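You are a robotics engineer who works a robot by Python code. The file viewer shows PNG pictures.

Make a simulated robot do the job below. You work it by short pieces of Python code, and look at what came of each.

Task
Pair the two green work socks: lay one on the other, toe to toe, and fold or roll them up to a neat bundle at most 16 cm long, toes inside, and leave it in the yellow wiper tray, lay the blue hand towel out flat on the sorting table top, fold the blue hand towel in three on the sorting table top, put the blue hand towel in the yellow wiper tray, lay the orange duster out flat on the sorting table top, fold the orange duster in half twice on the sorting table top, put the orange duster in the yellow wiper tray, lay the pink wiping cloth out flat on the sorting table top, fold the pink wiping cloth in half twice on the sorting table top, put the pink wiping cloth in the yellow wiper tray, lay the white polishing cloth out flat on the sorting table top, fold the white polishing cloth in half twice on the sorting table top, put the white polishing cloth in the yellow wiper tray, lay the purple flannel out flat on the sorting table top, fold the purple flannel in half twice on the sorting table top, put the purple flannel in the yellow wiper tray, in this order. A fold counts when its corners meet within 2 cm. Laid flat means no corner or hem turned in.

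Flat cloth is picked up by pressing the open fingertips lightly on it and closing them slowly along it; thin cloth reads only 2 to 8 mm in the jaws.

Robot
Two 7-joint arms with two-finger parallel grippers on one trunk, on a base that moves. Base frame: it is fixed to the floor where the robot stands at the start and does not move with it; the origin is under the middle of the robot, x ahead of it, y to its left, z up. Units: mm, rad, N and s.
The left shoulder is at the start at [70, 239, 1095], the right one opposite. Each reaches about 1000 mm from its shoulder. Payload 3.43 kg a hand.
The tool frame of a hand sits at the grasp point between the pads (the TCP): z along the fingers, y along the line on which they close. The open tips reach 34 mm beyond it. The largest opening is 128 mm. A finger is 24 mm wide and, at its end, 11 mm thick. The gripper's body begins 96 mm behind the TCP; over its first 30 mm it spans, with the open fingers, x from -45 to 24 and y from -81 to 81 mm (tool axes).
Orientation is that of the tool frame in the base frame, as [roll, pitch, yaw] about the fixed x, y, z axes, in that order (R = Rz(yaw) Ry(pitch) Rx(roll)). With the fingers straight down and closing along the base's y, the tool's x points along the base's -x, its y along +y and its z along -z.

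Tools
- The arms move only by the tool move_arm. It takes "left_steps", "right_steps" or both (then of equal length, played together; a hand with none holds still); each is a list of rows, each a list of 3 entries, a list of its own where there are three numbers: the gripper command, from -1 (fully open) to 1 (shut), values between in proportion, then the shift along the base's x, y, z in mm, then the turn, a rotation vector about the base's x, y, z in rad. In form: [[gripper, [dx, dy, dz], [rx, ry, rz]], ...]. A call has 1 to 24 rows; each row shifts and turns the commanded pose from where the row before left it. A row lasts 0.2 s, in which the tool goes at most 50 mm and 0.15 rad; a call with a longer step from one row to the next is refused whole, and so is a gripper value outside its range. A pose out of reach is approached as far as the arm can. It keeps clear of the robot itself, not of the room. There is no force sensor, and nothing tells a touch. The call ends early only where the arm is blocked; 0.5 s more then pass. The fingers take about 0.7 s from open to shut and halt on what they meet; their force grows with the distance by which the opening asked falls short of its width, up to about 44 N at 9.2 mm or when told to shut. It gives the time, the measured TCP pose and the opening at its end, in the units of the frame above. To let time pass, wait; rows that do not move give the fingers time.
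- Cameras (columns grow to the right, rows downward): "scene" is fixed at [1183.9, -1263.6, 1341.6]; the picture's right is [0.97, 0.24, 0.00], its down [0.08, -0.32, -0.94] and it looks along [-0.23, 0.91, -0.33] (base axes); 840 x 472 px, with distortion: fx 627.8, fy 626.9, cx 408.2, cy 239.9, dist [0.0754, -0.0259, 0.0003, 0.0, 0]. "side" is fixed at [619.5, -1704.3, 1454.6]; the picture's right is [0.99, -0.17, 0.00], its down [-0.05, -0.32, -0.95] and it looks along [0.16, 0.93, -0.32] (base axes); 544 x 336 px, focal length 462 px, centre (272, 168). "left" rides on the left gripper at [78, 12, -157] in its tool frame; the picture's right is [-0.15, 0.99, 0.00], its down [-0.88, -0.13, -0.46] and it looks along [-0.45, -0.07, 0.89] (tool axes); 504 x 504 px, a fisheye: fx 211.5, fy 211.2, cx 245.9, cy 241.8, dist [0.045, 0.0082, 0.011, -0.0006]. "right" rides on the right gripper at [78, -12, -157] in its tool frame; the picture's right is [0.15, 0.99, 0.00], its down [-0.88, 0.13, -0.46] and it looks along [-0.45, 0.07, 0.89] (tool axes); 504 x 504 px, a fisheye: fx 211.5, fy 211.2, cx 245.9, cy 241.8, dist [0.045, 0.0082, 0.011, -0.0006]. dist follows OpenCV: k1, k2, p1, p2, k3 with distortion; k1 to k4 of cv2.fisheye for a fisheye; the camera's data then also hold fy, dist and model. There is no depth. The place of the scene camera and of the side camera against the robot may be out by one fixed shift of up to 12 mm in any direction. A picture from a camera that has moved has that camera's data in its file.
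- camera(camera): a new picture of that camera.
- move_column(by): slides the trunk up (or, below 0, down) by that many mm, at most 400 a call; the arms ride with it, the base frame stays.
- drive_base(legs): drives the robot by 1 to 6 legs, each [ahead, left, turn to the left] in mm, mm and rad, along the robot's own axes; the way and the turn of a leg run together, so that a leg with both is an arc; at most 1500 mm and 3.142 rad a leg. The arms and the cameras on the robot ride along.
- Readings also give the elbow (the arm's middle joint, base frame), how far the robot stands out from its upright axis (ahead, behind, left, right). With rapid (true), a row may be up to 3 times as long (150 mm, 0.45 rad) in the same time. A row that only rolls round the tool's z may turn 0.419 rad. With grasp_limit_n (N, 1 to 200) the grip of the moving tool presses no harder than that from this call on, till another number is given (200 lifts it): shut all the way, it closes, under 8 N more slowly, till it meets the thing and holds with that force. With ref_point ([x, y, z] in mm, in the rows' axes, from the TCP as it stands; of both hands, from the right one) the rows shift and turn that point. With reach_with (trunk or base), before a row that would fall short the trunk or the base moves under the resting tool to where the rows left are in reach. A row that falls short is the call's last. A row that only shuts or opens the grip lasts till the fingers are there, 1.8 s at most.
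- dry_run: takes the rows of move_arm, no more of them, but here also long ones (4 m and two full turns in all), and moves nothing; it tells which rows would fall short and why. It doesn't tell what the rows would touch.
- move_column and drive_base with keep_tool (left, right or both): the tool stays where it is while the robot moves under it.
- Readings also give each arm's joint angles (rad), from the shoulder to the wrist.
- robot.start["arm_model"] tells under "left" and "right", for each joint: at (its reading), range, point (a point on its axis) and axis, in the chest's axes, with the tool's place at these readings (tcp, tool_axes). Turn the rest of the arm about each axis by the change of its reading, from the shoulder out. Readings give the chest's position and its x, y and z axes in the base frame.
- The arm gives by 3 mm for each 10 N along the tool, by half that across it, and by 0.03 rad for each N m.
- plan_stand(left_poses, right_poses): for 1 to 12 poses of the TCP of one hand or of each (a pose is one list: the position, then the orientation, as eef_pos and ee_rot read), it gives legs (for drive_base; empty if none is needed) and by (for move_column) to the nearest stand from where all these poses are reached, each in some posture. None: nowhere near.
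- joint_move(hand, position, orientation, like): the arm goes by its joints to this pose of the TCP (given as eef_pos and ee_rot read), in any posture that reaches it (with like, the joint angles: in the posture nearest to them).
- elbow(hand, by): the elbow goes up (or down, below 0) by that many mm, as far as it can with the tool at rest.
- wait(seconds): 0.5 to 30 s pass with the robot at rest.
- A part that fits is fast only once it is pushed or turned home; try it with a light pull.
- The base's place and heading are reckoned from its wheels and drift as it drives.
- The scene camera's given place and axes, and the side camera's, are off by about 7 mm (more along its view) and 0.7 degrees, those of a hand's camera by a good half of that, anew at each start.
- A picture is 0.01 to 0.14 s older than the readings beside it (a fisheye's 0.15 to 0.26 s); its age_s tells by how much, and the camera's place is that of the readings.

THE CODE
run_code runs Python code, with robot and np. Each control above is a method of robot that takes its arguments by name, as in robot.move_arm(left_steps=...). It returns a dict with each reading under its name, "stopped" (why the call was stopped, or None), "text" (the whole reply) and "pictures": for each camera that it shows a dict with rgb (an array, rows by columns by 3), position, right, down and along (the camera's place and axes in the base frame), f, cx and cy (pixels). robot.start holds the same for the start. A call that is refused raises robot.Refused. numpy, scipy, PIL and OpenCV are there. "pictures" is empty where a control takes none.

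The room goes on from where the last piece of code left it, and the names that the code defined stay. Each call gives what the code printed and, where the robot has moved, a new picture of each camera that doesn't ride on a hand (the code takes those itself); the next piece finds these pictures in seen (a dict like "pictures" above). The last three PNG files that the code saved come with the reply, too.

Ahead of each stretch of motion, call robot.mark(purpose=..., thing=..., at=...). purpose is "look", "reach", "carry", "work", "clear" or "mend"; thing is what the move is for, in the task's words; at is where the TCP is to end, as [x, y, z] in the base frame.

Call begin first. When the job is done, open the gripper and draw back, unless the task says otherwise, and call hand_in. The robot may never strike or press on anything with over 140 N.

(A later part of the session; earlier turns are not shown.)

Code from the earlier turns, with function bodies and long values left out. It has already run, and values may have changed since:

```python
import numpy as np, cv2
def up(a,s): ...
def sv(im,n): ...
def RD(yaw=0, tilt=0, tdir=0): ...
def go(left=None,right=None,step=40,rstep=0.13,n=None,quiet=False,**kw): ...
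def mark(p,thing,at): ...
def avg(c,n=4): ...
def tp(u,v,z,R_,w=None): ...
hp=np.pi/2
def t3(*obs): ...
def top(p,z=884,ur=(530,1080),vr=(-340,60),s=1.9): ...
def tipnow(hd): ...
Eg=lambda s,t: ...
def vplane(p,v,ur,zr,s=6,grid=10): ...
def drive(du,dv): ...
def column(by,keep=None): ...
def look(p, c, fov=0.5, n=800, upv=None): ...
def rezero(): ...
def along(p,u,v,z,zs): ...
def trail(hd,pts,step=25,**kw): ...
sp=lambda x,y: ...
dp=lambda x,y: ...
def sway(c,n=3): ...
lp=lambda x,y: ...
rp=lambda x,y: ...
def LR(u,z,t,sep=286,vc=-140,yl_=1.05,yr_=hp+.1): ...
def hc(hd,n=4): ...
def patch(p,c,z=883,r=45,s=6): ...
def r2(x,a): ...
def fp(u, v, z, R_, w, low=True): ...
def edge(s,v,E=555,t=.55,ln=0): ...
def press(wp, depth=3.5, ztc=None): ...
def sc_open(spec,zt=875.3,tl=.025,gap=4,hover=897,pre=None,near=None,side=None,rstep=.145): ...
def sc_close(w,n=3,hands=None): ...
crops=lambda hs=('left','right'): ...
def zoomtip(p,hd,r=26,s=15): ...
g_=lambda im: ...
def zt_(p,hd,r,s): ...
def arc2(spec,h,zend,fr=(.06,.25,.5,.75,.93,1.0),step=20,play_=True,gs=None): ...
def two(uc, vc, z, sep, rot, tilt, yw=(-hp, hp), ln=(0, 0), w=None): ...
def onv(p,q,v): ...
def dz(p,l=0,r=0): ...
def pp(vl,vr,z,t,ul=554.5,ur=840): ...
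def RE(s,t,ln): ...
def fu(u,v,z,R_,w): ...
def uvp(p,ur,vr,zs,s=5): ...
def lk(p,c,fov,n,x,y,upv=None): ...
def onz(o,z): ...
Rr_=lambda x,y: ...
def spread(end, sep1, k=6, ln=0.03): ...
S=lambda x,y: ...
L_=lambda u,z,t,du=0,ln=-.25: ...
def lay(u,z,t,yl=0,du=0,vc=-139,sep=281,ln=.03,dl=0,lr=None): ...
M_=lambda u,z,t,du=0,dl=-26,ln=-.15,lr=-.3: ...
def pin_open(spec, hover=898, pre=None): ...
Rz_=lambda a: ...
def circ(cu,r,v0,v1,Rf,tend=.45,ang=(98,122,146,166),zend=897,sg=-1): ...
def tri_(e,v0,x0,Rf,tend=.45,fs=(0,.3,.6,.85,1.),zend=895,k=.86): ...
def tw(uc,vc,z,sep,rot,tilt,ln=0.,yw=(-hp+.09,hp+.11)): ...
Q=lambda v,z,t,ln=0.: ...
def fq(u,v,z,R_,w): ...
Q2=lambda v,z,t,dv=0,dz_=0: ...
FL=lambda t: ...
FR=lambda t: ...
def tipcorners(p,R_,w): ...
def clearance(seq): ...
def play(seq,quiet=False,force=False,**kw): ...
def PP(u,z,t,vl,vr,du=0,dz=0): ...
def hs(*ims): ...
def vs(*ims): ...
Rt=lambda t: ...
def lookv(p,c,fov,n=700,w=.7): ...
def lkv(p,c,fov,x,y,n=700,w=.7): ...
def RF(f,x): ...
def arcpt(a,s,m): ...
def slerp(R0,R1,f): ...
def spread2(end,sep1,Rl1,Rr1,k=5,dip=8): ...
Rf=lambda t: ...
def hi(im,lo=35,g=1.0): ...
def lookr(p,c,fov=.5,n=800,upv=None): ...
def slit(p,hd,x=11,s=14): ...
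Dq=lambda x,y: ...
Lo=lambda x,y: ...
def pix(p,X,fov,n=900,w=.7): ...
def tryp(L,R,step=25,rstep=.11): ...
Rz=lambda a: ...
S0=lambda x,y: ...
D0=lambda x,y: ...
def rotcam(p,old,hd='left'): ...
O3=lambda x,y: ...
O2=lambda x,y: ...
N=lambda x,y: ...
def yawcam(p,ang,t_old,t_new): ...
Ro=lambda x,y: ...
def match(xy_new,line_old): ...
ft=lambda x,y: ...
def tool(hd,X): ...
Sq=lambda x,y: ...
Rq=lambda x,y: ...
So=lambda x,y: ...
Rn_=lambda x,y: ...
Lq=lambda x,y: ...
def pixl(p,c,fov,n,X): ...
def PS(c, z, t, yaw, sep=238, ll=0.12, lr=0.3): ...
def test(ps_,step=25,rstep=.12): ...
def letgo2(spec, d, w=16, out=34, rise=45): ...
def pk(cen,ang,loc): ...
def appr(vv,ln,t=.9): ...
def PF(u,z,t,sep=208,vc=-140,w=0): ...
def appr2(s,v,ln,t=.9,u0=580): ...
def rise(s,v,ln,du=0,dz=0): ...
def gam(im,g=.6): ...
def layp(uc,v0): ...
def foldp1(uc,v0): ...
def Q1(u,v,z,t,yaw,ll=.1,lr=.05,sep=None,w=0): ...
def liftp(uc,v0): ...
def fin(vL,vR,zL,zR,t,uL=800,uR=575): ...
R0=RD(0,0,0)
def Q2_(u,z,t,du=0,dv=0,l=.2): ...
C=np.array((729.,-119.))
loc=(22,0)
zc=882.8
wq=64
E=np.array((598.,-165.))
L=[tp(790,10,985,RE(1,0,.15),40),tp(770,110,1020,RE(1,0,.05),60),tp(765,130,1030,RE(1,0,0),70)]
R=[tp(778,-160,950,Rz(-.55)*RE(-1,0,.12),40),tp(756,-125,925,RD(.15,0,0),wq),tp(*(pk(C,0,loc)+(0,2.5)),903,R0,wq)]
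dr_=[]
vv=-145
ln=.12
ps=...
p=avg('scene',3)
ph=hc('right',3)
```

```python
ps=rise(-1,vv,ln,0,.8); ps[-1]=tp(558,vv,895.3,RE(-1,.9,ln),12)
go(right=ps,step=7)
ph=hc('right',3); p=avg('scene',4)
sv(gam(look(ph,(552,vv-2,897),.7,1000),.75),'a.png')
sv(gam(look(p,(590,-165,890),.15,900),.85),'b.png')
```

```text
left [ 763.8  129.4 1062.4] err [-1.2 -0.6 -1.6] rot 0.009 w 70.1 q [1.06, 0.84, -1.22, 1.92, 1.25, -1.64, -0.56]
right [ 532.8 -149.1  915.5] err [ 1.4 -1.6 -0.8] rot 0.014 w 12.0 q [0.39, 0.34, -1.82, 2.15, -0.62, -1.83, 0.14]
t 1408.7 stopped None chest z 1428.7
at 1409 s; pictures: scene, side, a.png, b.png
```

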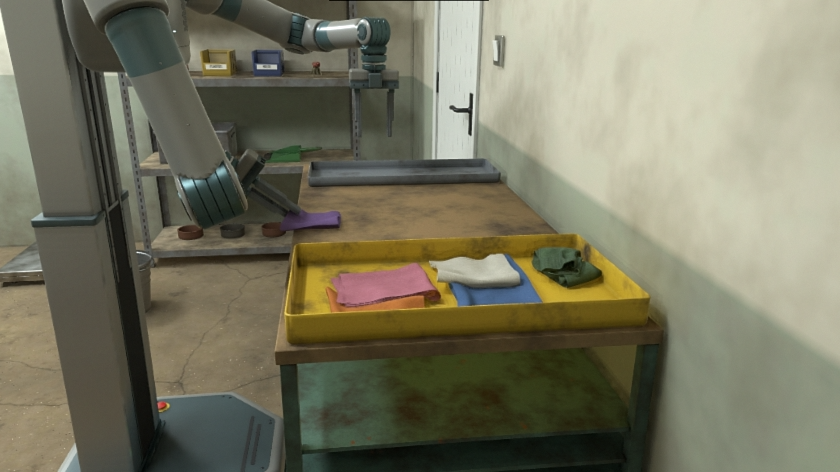

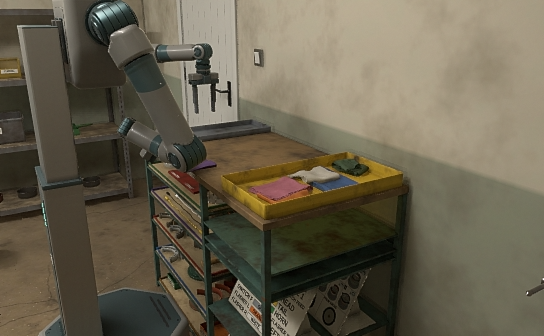

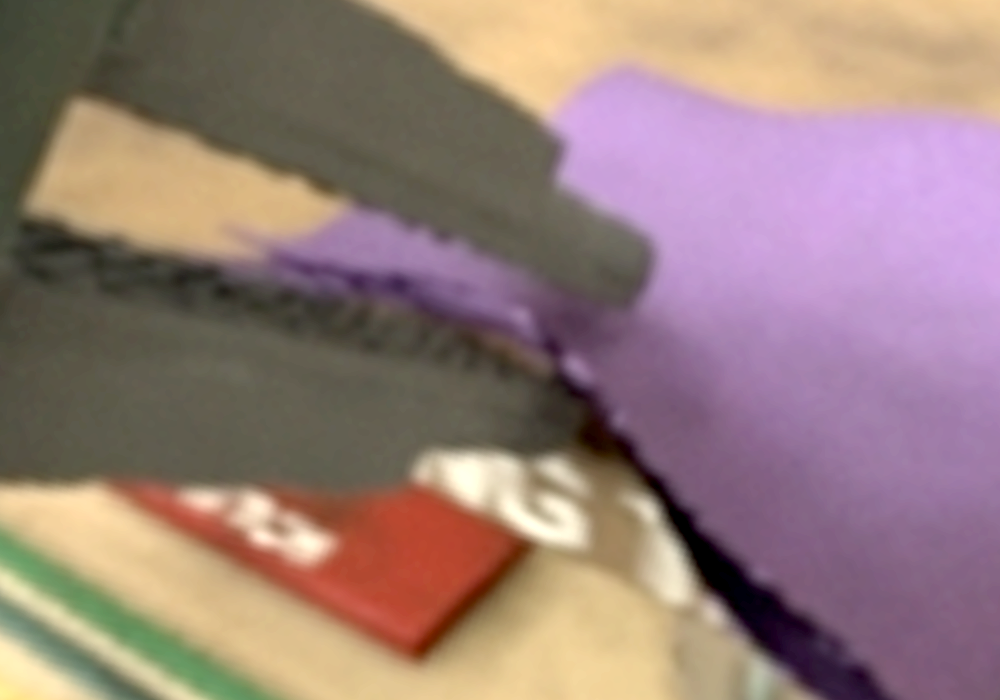

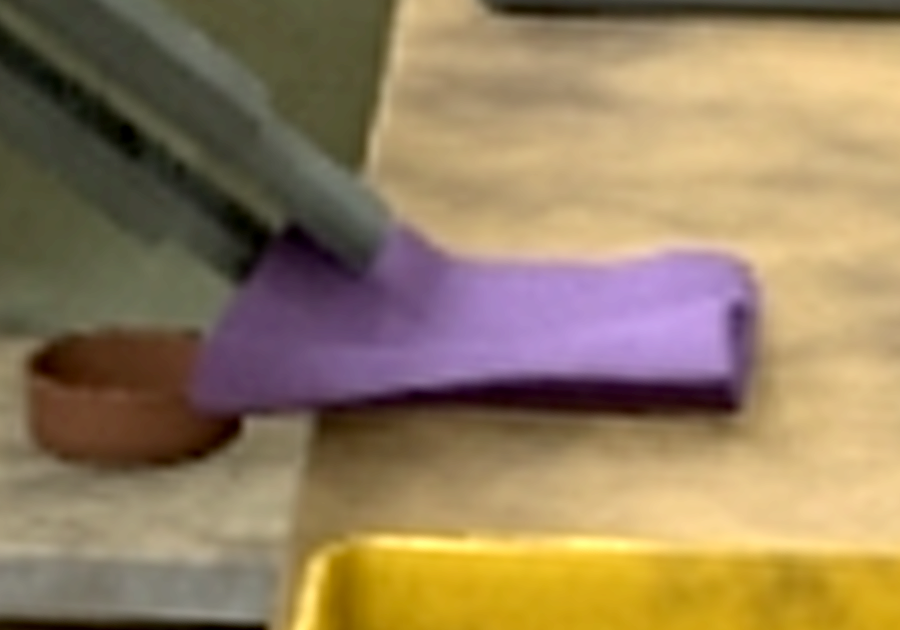

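```python
r=go(right=[tp(558,vv,894.5,RE(-1,.9,ln),0)],n=[3])
v_=-660
mark('carry','purple flannel',(840,v_,932))
ps=[tp(585,vv-2,935,RE(-1,.85,.1),0),tp(640,vv-20,1005,RE(-1,.78,.08),0),tp(715,-260,1058,RE(-1,.75,0),0),tp(840,-470,1066,RE(-1,.75,0),0),tp(915,-630,1055,RE(-1,.8,0),0),tp(930,v_,1035,RE(-1,.85,0),0)]
ok=tryp(None,ps+[tp(955,v_,1002,RE(-1,.92,0),0),tp(900,v_,955,RE(-1,.88,0),0),tp(860,v_,906,RE(-1,.72,0),0)])
if ok:
    r=go(right=ps,step=26,rstep=.1)
ph=hc('right',3); p=avg('scene',3); p2=avg('side',3)
sv(look(p,(930,-650,960),.42,1000),'b.png')
sv(up(ph['rgb'],2),'a.png')
```

```text
left [ 763.9  129.4 1062.4] err [-1.1 -0.6 -1.6] rot 0.008 w 70.1 q [1.06, 0.84, -1.22, 1.92, 1.25, -1.64, -0.56]
right [ 531.6 -147.9  914.7] err [ 0.3 -0.4 -0.8] rot 0.012 w 2.9 q [0.35, 0.35, -1.77, 2.15, -0.65, -1.79, 0.1]
t 1415.1 stopped None chest z 1428.9
None every row is in reach
left [ 765.   127.9 1062.5] err [-0.  -2.1 -1.5] rot 0.007 w 70.1 q [1.06, 0.84, -1.22, 1.93, 1.25, -1.64, -0.55]
right [ 905.1 -661.9 1057.6] err [ 0.7 -1.9  0.2] rot 0.015 w 2.9 q [0.59, 1.16, -0.84, 1.67, 0.71, -0.66, -0.91]
t 1423.4 stopped None chest z 1427.6
at 1423 s; pictures: scene, side, b.png, a.png
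```

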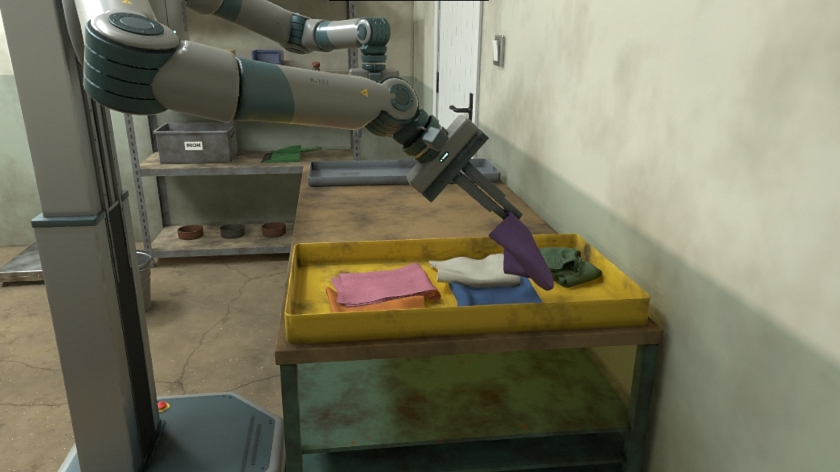

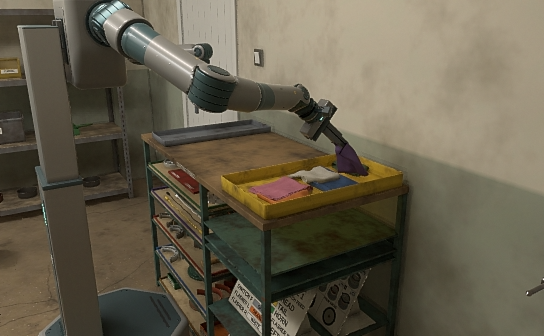

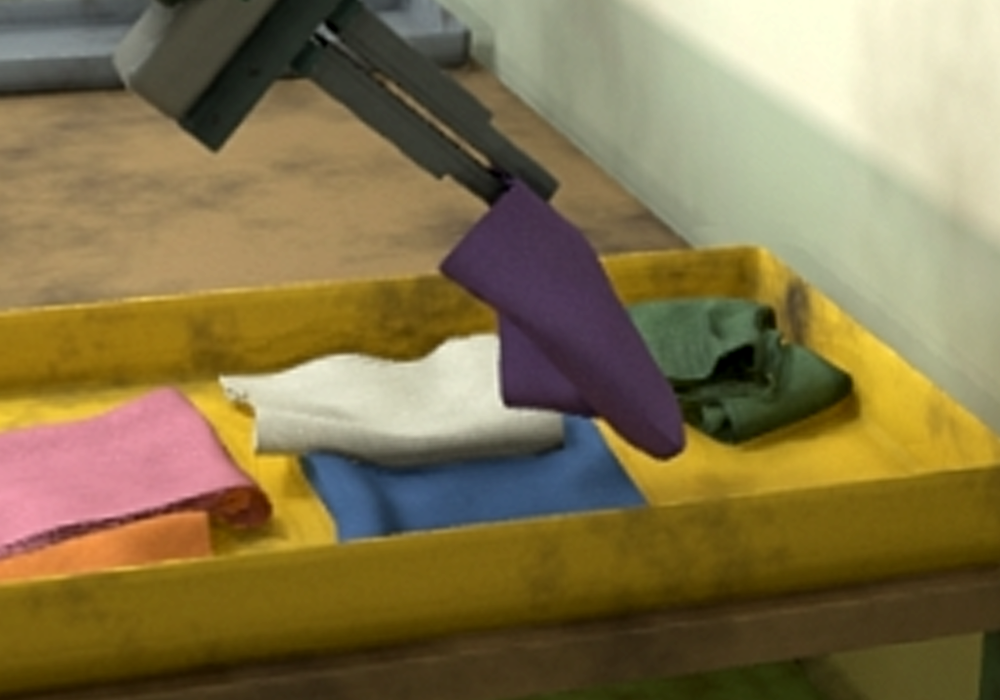

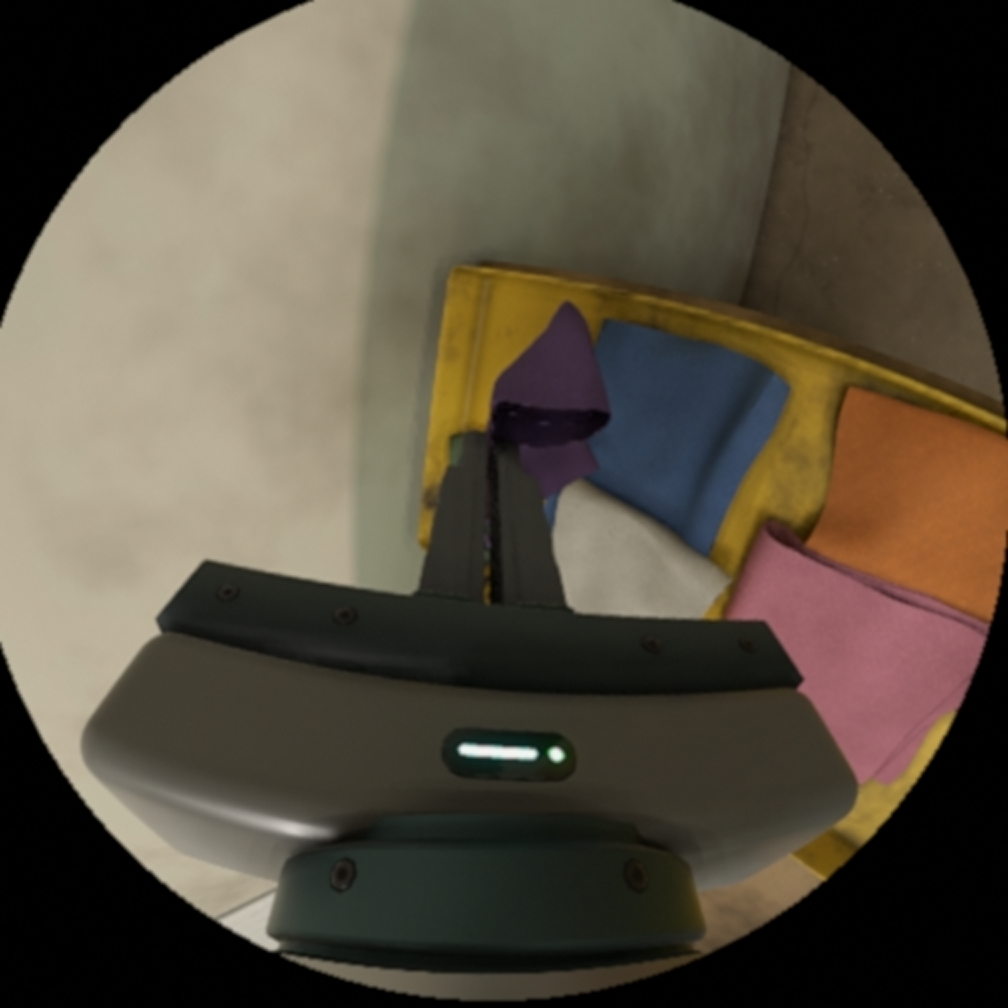

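```python
c0=(930,-650,960)
print('BL',t3(lk(p,c0,.42,1000,506,405),(ph,(598/2,468/2))))
print('BR',t3(lk(p,c0,.42,1000,672,455),(ph,(568/2,301/2))))
print('NR',t3(lk(p,c0,.42,1000,441,266),(ph,(609/2,415/2))))
sv(hs(gam(look(ph,(945,-670,960),.7,900),.65),gam(look(p2,(945,-670,975),.15,900),.7)),'a.png')
sv(gam(look(p,(945,-670,975),.26,900),.6),'b.png')
```

```text
BL (array([ 934.8, -636.2,  925.6]), [2.7, 2.7])
BR (array([ 978.4, -742.4,  940.6]), [0.4, 0.4])
NR (array([ 886.1, -701.5, 1018.8]), [3.7, 3.7])
at 1423 s; pictures: a.png, b.png
```

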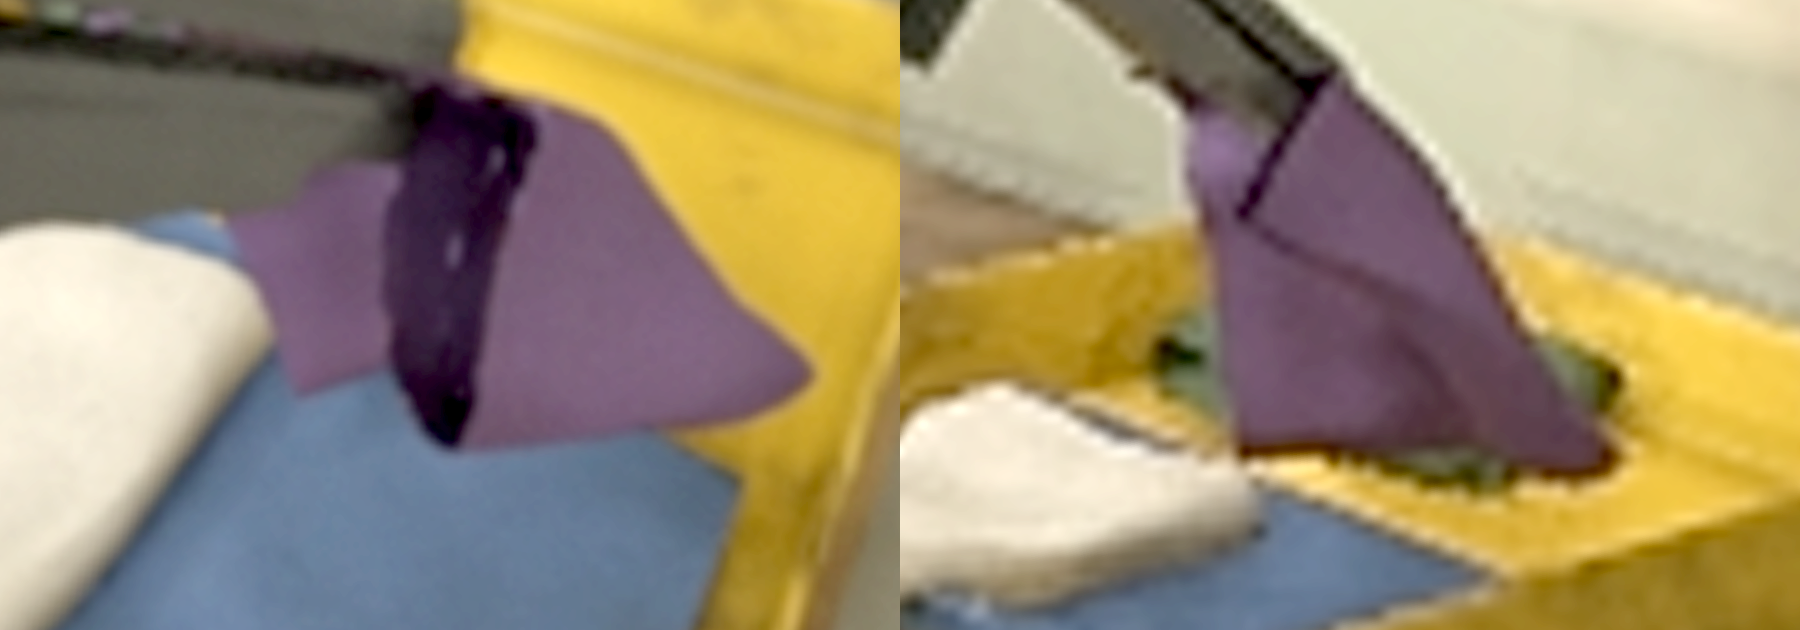

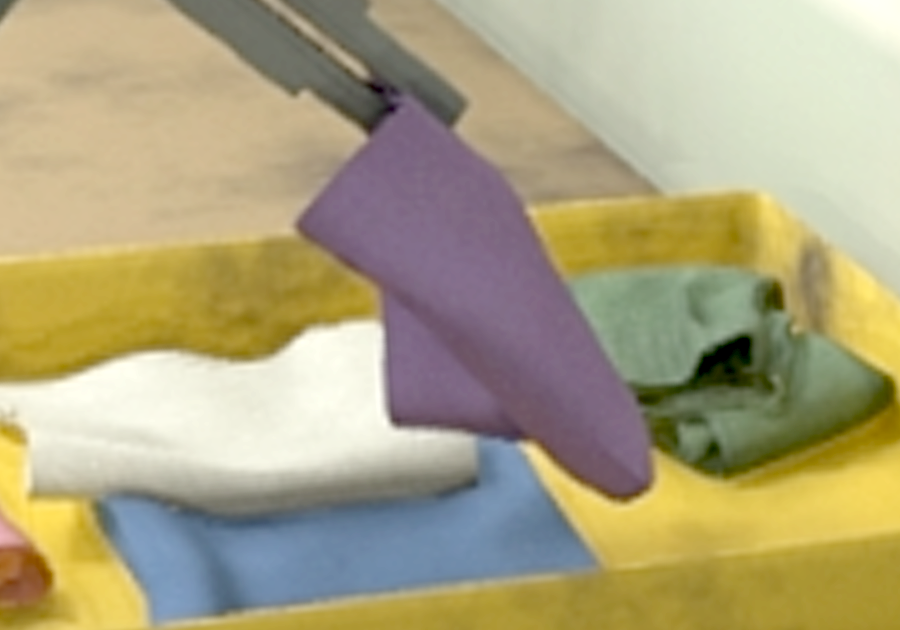

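```python
ps=[tp(950,v_,1034,RE(-1,.5,0),0),tp(964,v_,1022,RE(-1,.15,0),0)]
if tryp(None,ps): go(right=ps,step=14,rstep=.1)
ph=hc('right',3); p=avg('scene',3); p2=avg('side',3)
sv(hs(gam(look(ph,(965,-670,950),.8,900),.65),gam(look(p2,(965,-670,965),.15,900),.7)),'a.png')
sv(gam(look(p,(965,-670,965),.26,900),.6),'b.png')
```

```text
None every row is in reach
left [ 764.9  128.1 1062.6] err [-0.1 -1.9 -1.4] rot 0.007 w 70.1 q [1.06, 0.84, -1.22, 1.93, 1.25, -1.64, -0.55]
right [ 960.6 -660.6 1054.6] err [ 1.7 -0.6 -1. ] rot 0.013 w 2.9 q [1.12, 0.78, -1.02, 0.96, 1.16, -1.42, -1.49]
t 1425.6 stopped None chest z 1428.3
at 1426 s; pictures: scene, side, a.png, b.png
```

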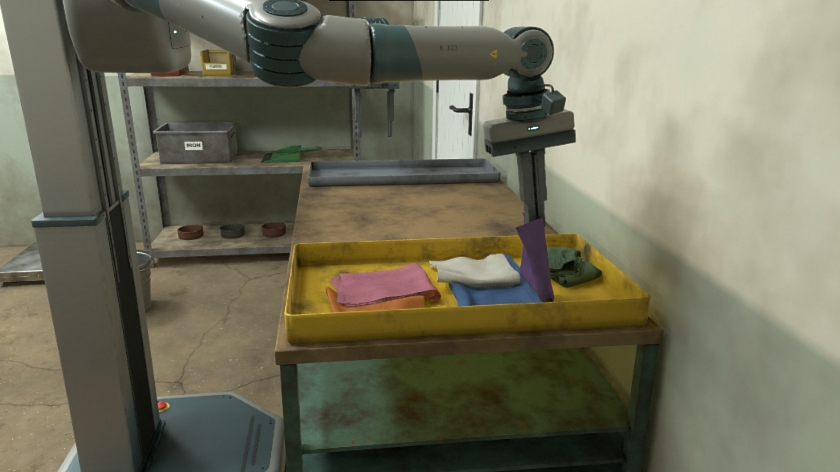

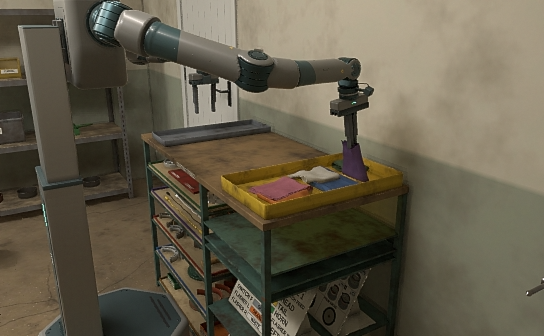

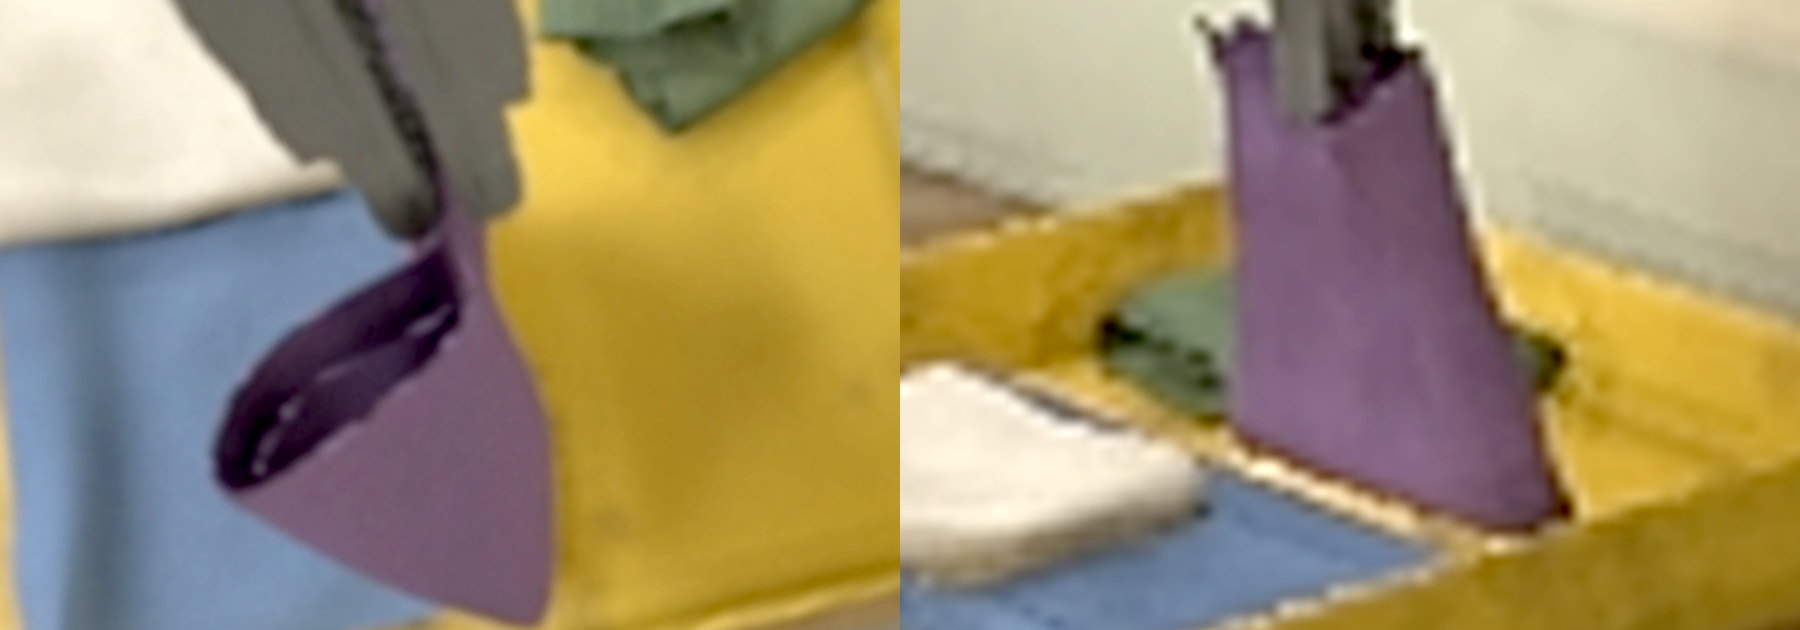

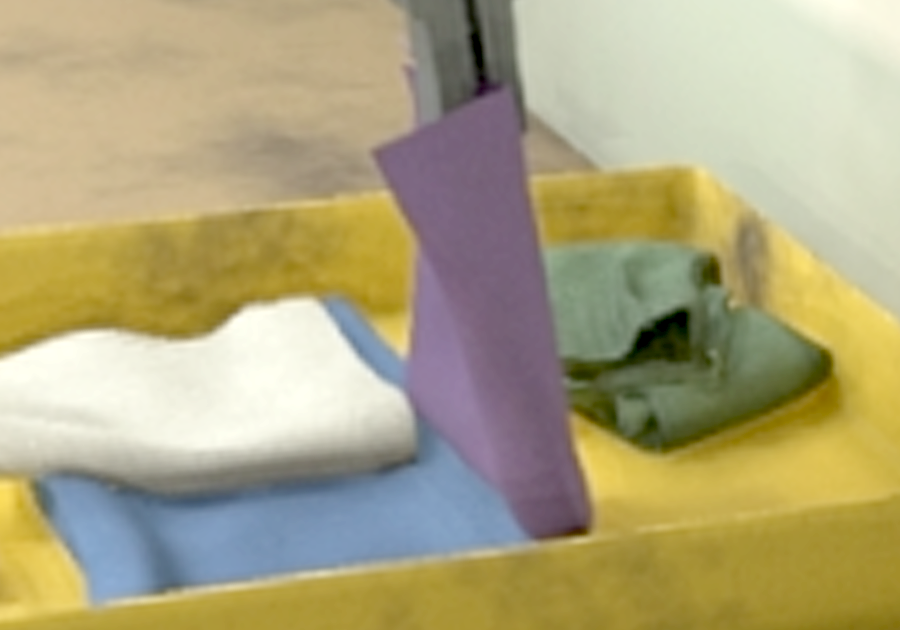

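```python
ps=[tp(962,v_,1009,RE(-1,.15,0),0),tp(938,v_,993,RE(-1,.24,0),0),tp(903,v_,962,RE(-1,.4,0),0),tp(877,v_,933,RE(-1,.55,0),0)]
if tryp(None,ps): go(right=ps,step=13,rstep=.08)
ph=hc('right',3); p=avg('scene',3); p2=avg('side',3)
sv(hs(gam(look(ph,(905,-680,905),.95,900),.65),gam(look(p2,(915,-670,915),.15,900),.7)),'a.png')
sv(gam(look(p,(915,-670,915),.28,1000),.6),'b.png')
```

```text
None every row is in reach
left [ 765.   127.6 1062.6] err [ 0.  -2.4 -1.4] rot 0.008 w 70.1 q [1.06, 0.84, -1.22, 1.93, 1.25, -1.64, -0.55]
right [ 859.8 -661.7  959.7] err [ 0.6 -1.7 -2.3] rot 0.012 w 2.9 q [0.63, 1.11, -0.97, 1.56, 0.91, -0.8, -1.06]
t 1429.2 stopped None chest z 1427.6
at 1429 s; pictures: scene, side, a.png, b.png
```

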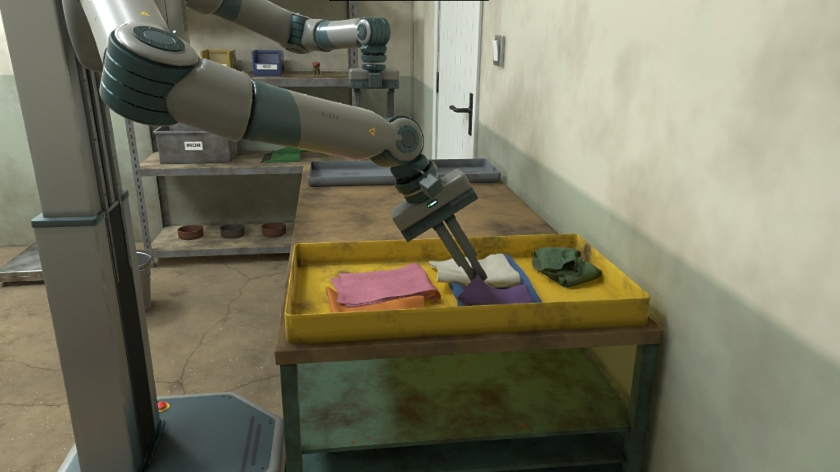

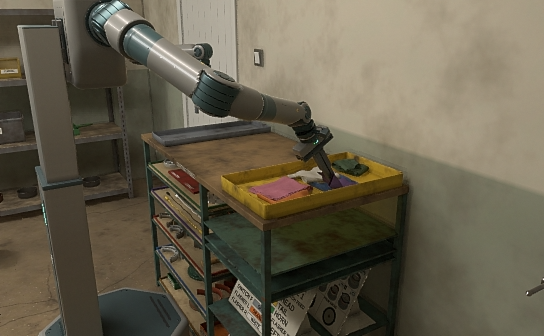

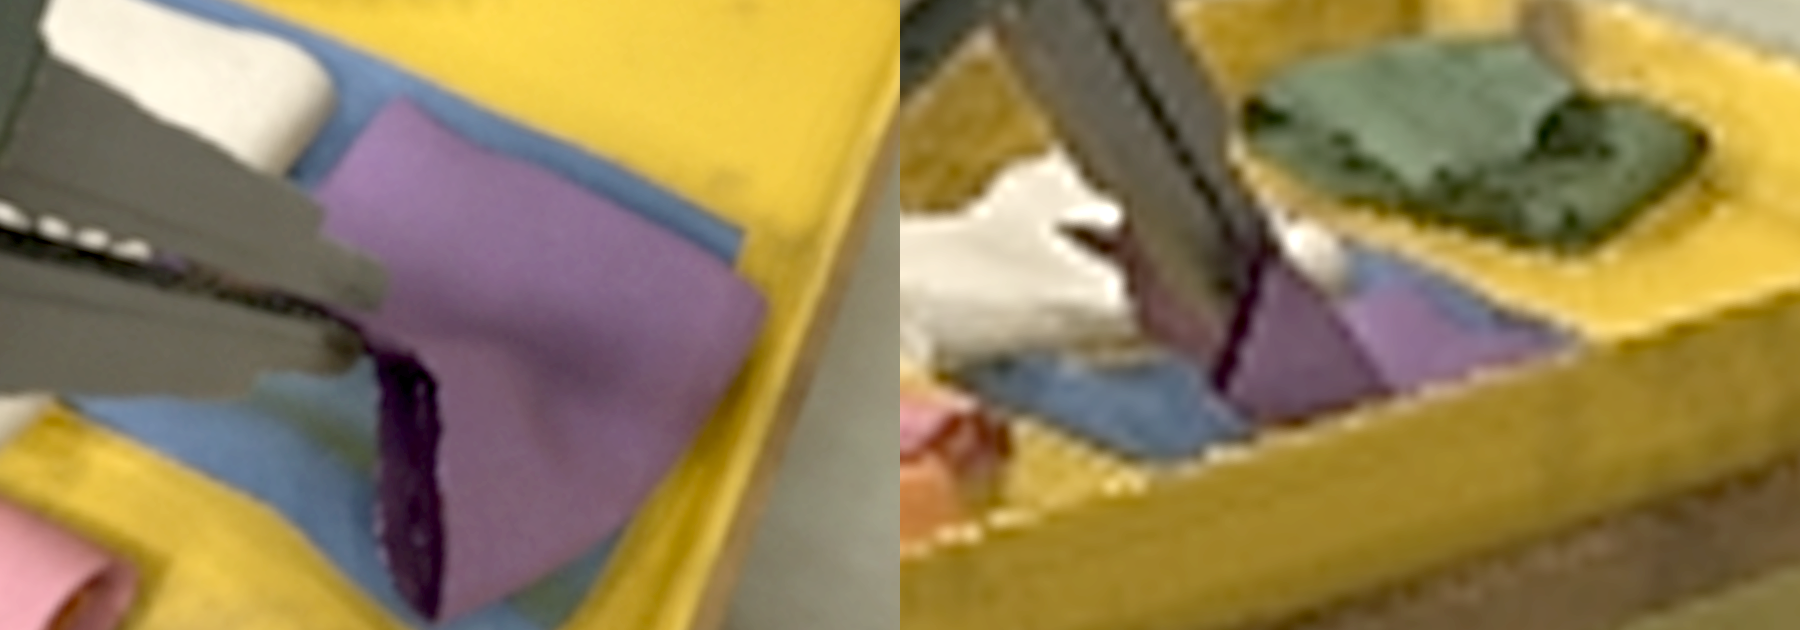

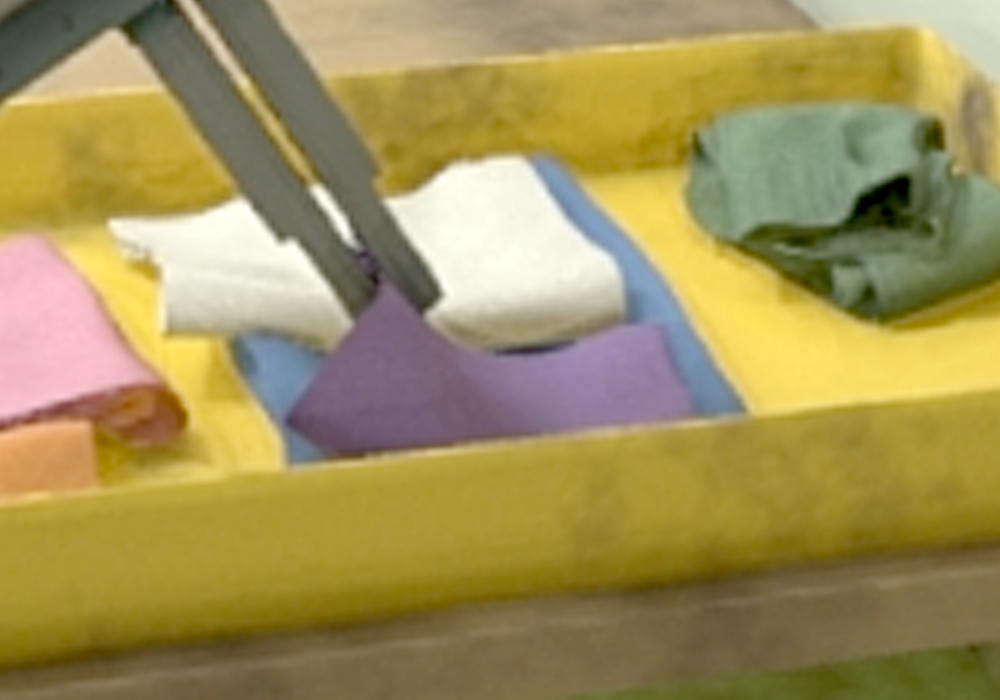

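```python
ps=[tp(863,v_+1,919,RE(-1,.68,0),0),tp(854,v_+2,908,RE(-1,.74,0),0)]
go(right=ps,step=8,rstep=.08)
ph=hc('right',3); p=avg('scene',3); p2=avg('side',3)
sv(hs(gam(look(ph,(890,-675,905),1.05,900),.65),gam(look(p2,(895,-670,915),.13,900),.7)),'a.png')
sv(gam(look(p,(900,-670,910),.25,1000),.6),'b.png')
```

```text
left [ 765.3  127.8 1062.3] err [ 0.3 -2.2 -1.7] rot 0.008 w 70.1 q [1.06, 0.84, -1.22, 1.92, 1.25, -1.64, -0.56]
right [ 833.1 -659.2  932. ] err [ 2.  -1.2 -1.1] rot 0.013 w 2.9 q [0.39, 1.14, -0.88, 1.64, 0.56, -0.56, -0.78]
t 1431.1 stopped None chest z 1427.6
at 1431 s; pictures: scene, side, a.png, b.png
```

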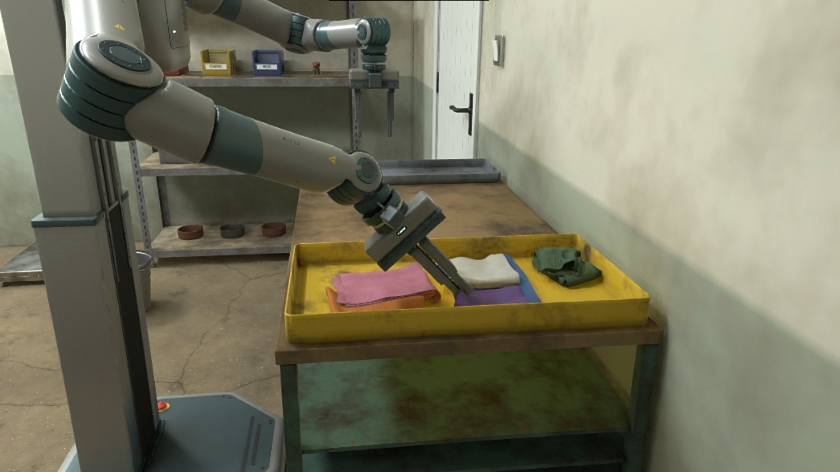

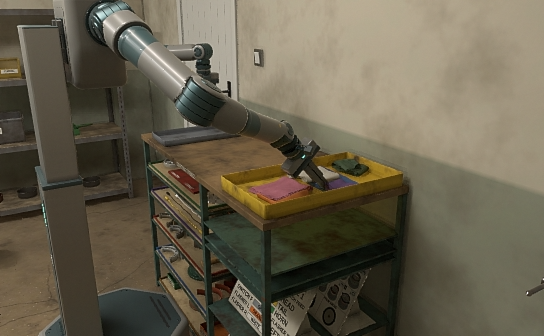

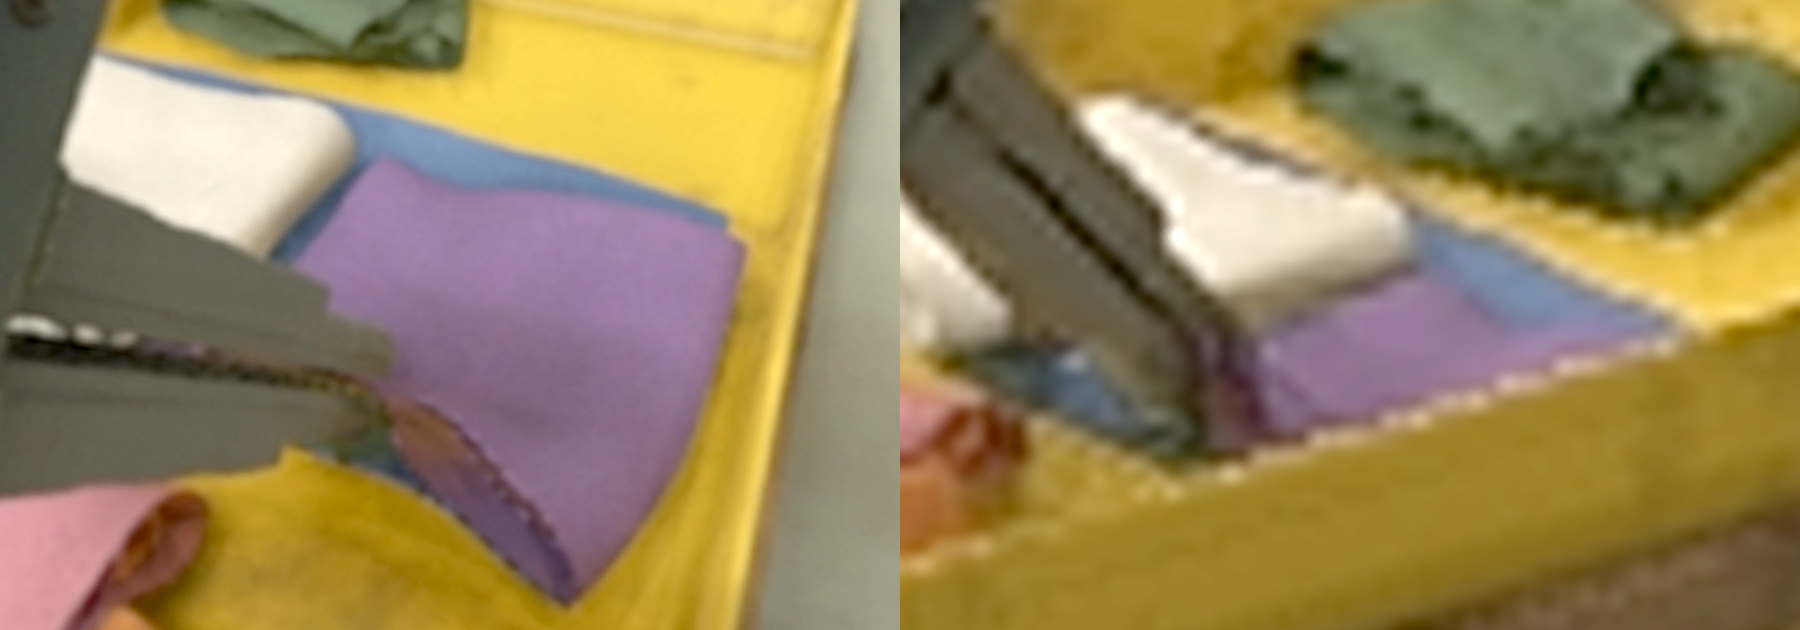

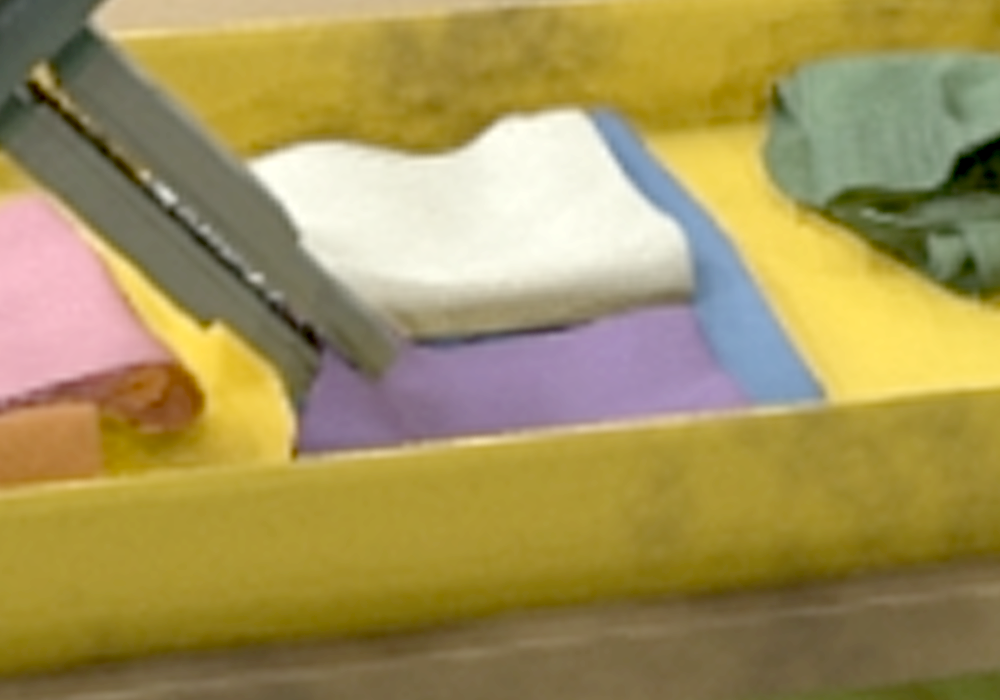

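```python
mark('clear','purple flannel',(832,-664,1010))
d_=np.array([-1,-.22]); d_/=np.linalg.norm(d_)
letgo2({'right':(lambda t:RE(-1,t,0),.74)},tuple(d_),w=16,out=27,rise=70)
ph=hc('right',4); p=avg('scene',4); p2=avg('side',3)
sv(top(ph,900,(780,1020),(-770,-540),4.2),'a.png')
sv(gam(look(p,(890,-640,910),.3,1100),.7),'b.png')
print(tipnow('right'))
```

```text
[ 835.54314321 -663.80126813  979.17968234]
at 1434 s; pictures: scene, side, a.png, b.png
```

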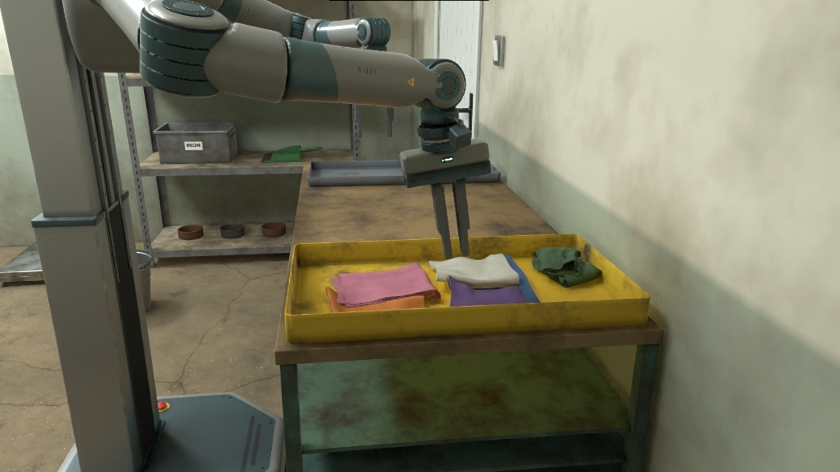

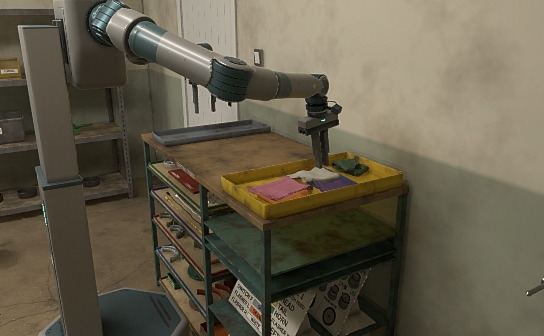

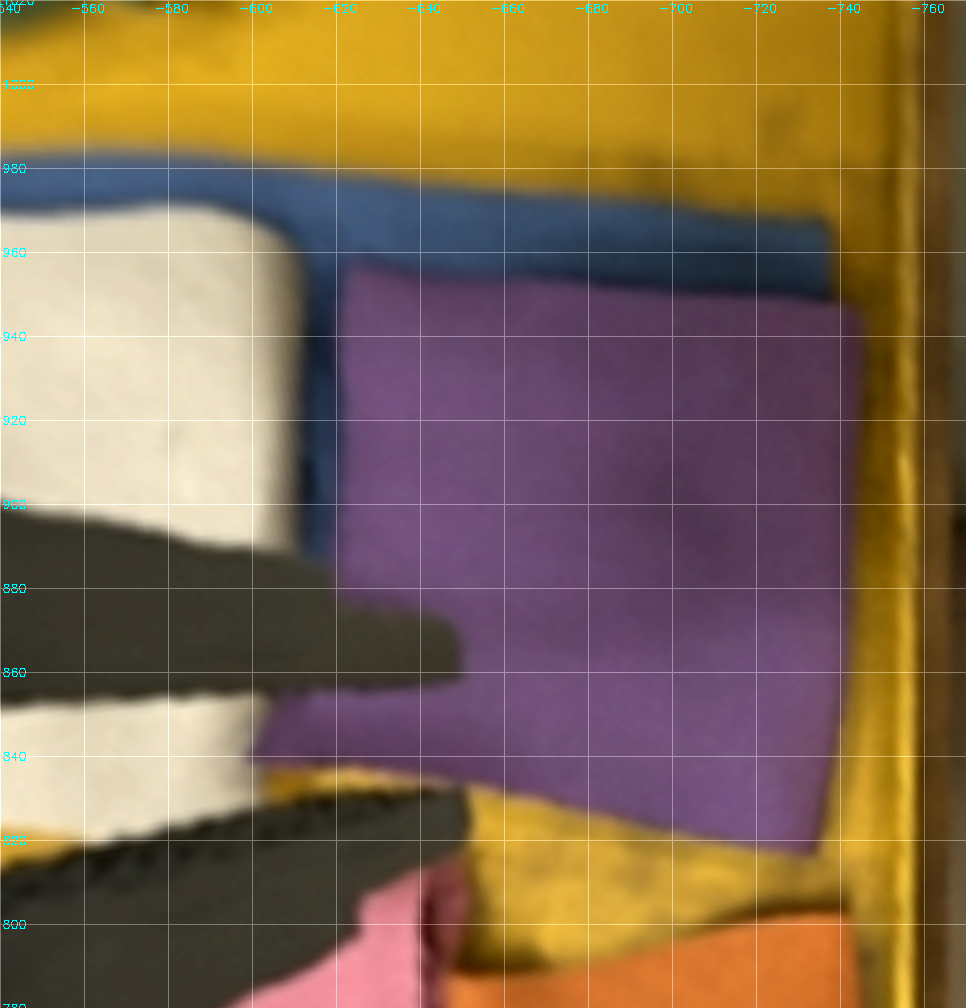

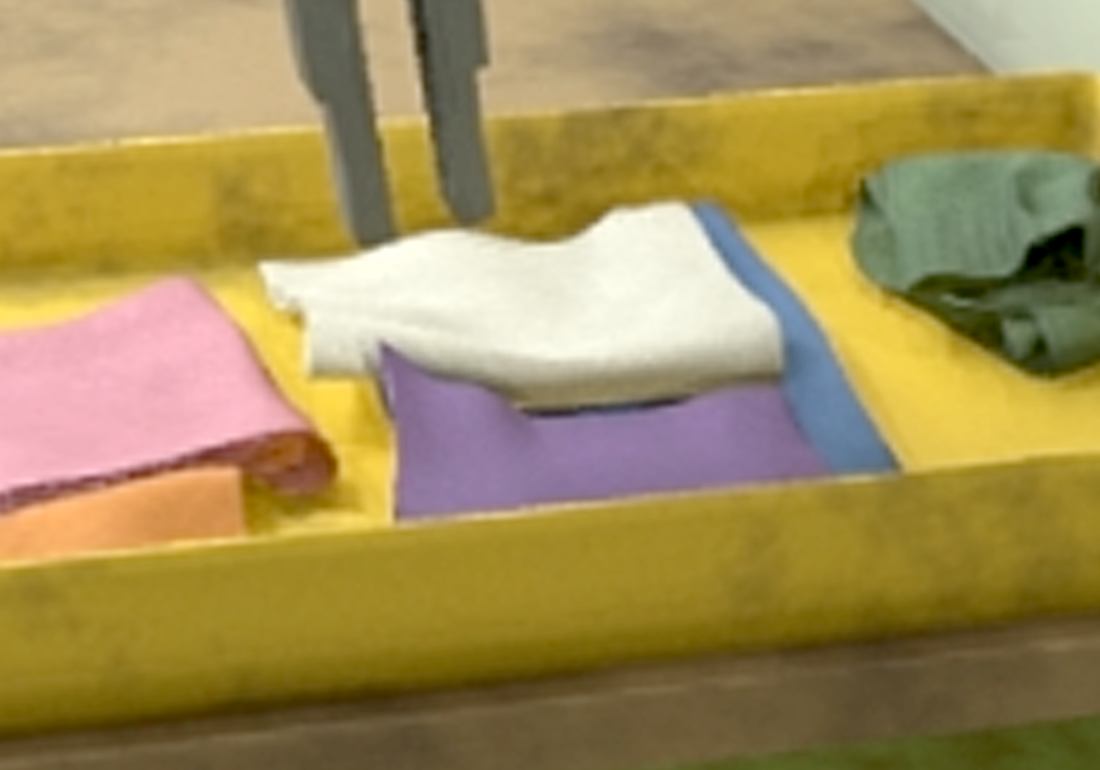

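```python
ph0=ph
mark('clear','purple flannel',(760,-620,1010))
ps=[tp(775,-628,985,RE(-1,.55,0),70)]
if tryp(None,ps): go(right=ps,step=25,rstep=.12)
ph=hc('right',6); p=avg('scene',6); p2=avg('side',6)
sv(hs(gam(look(ph,(842,-615,905),.36,950),.6),gam(look(ph0,(842,-615,905),.36,950),.6)),'a.png')
sv(hs(gam(look(p,(842,-615,908),.1,900),.7),gam(look(p2,(842,-615,908),.07,900),.7)),'b.png')
sv(up(ph['rgb'],2),'c.png')
```

```text
None every row is in reach
left [ 765.1  127.8 1062.5] err [ 0.1 -2.2 -1.5] rot 0.008 w 70.1 q [1.06, 0.84, -1.22, 1.92, 1.25, -1.64, -0.56]
right [ 758.4 -629.7 1013.9] err [ 1.2 -1.7 -0.1] rot 0.011 w 70.1 q [0.56, 1.35, -1.02, 1.99, 0.77, -0.84, -0.72]
t 1435.7 stopped None chest z 1427.4
at 1436 s; pictures: scene, side, a.png, b.png, c.png
```

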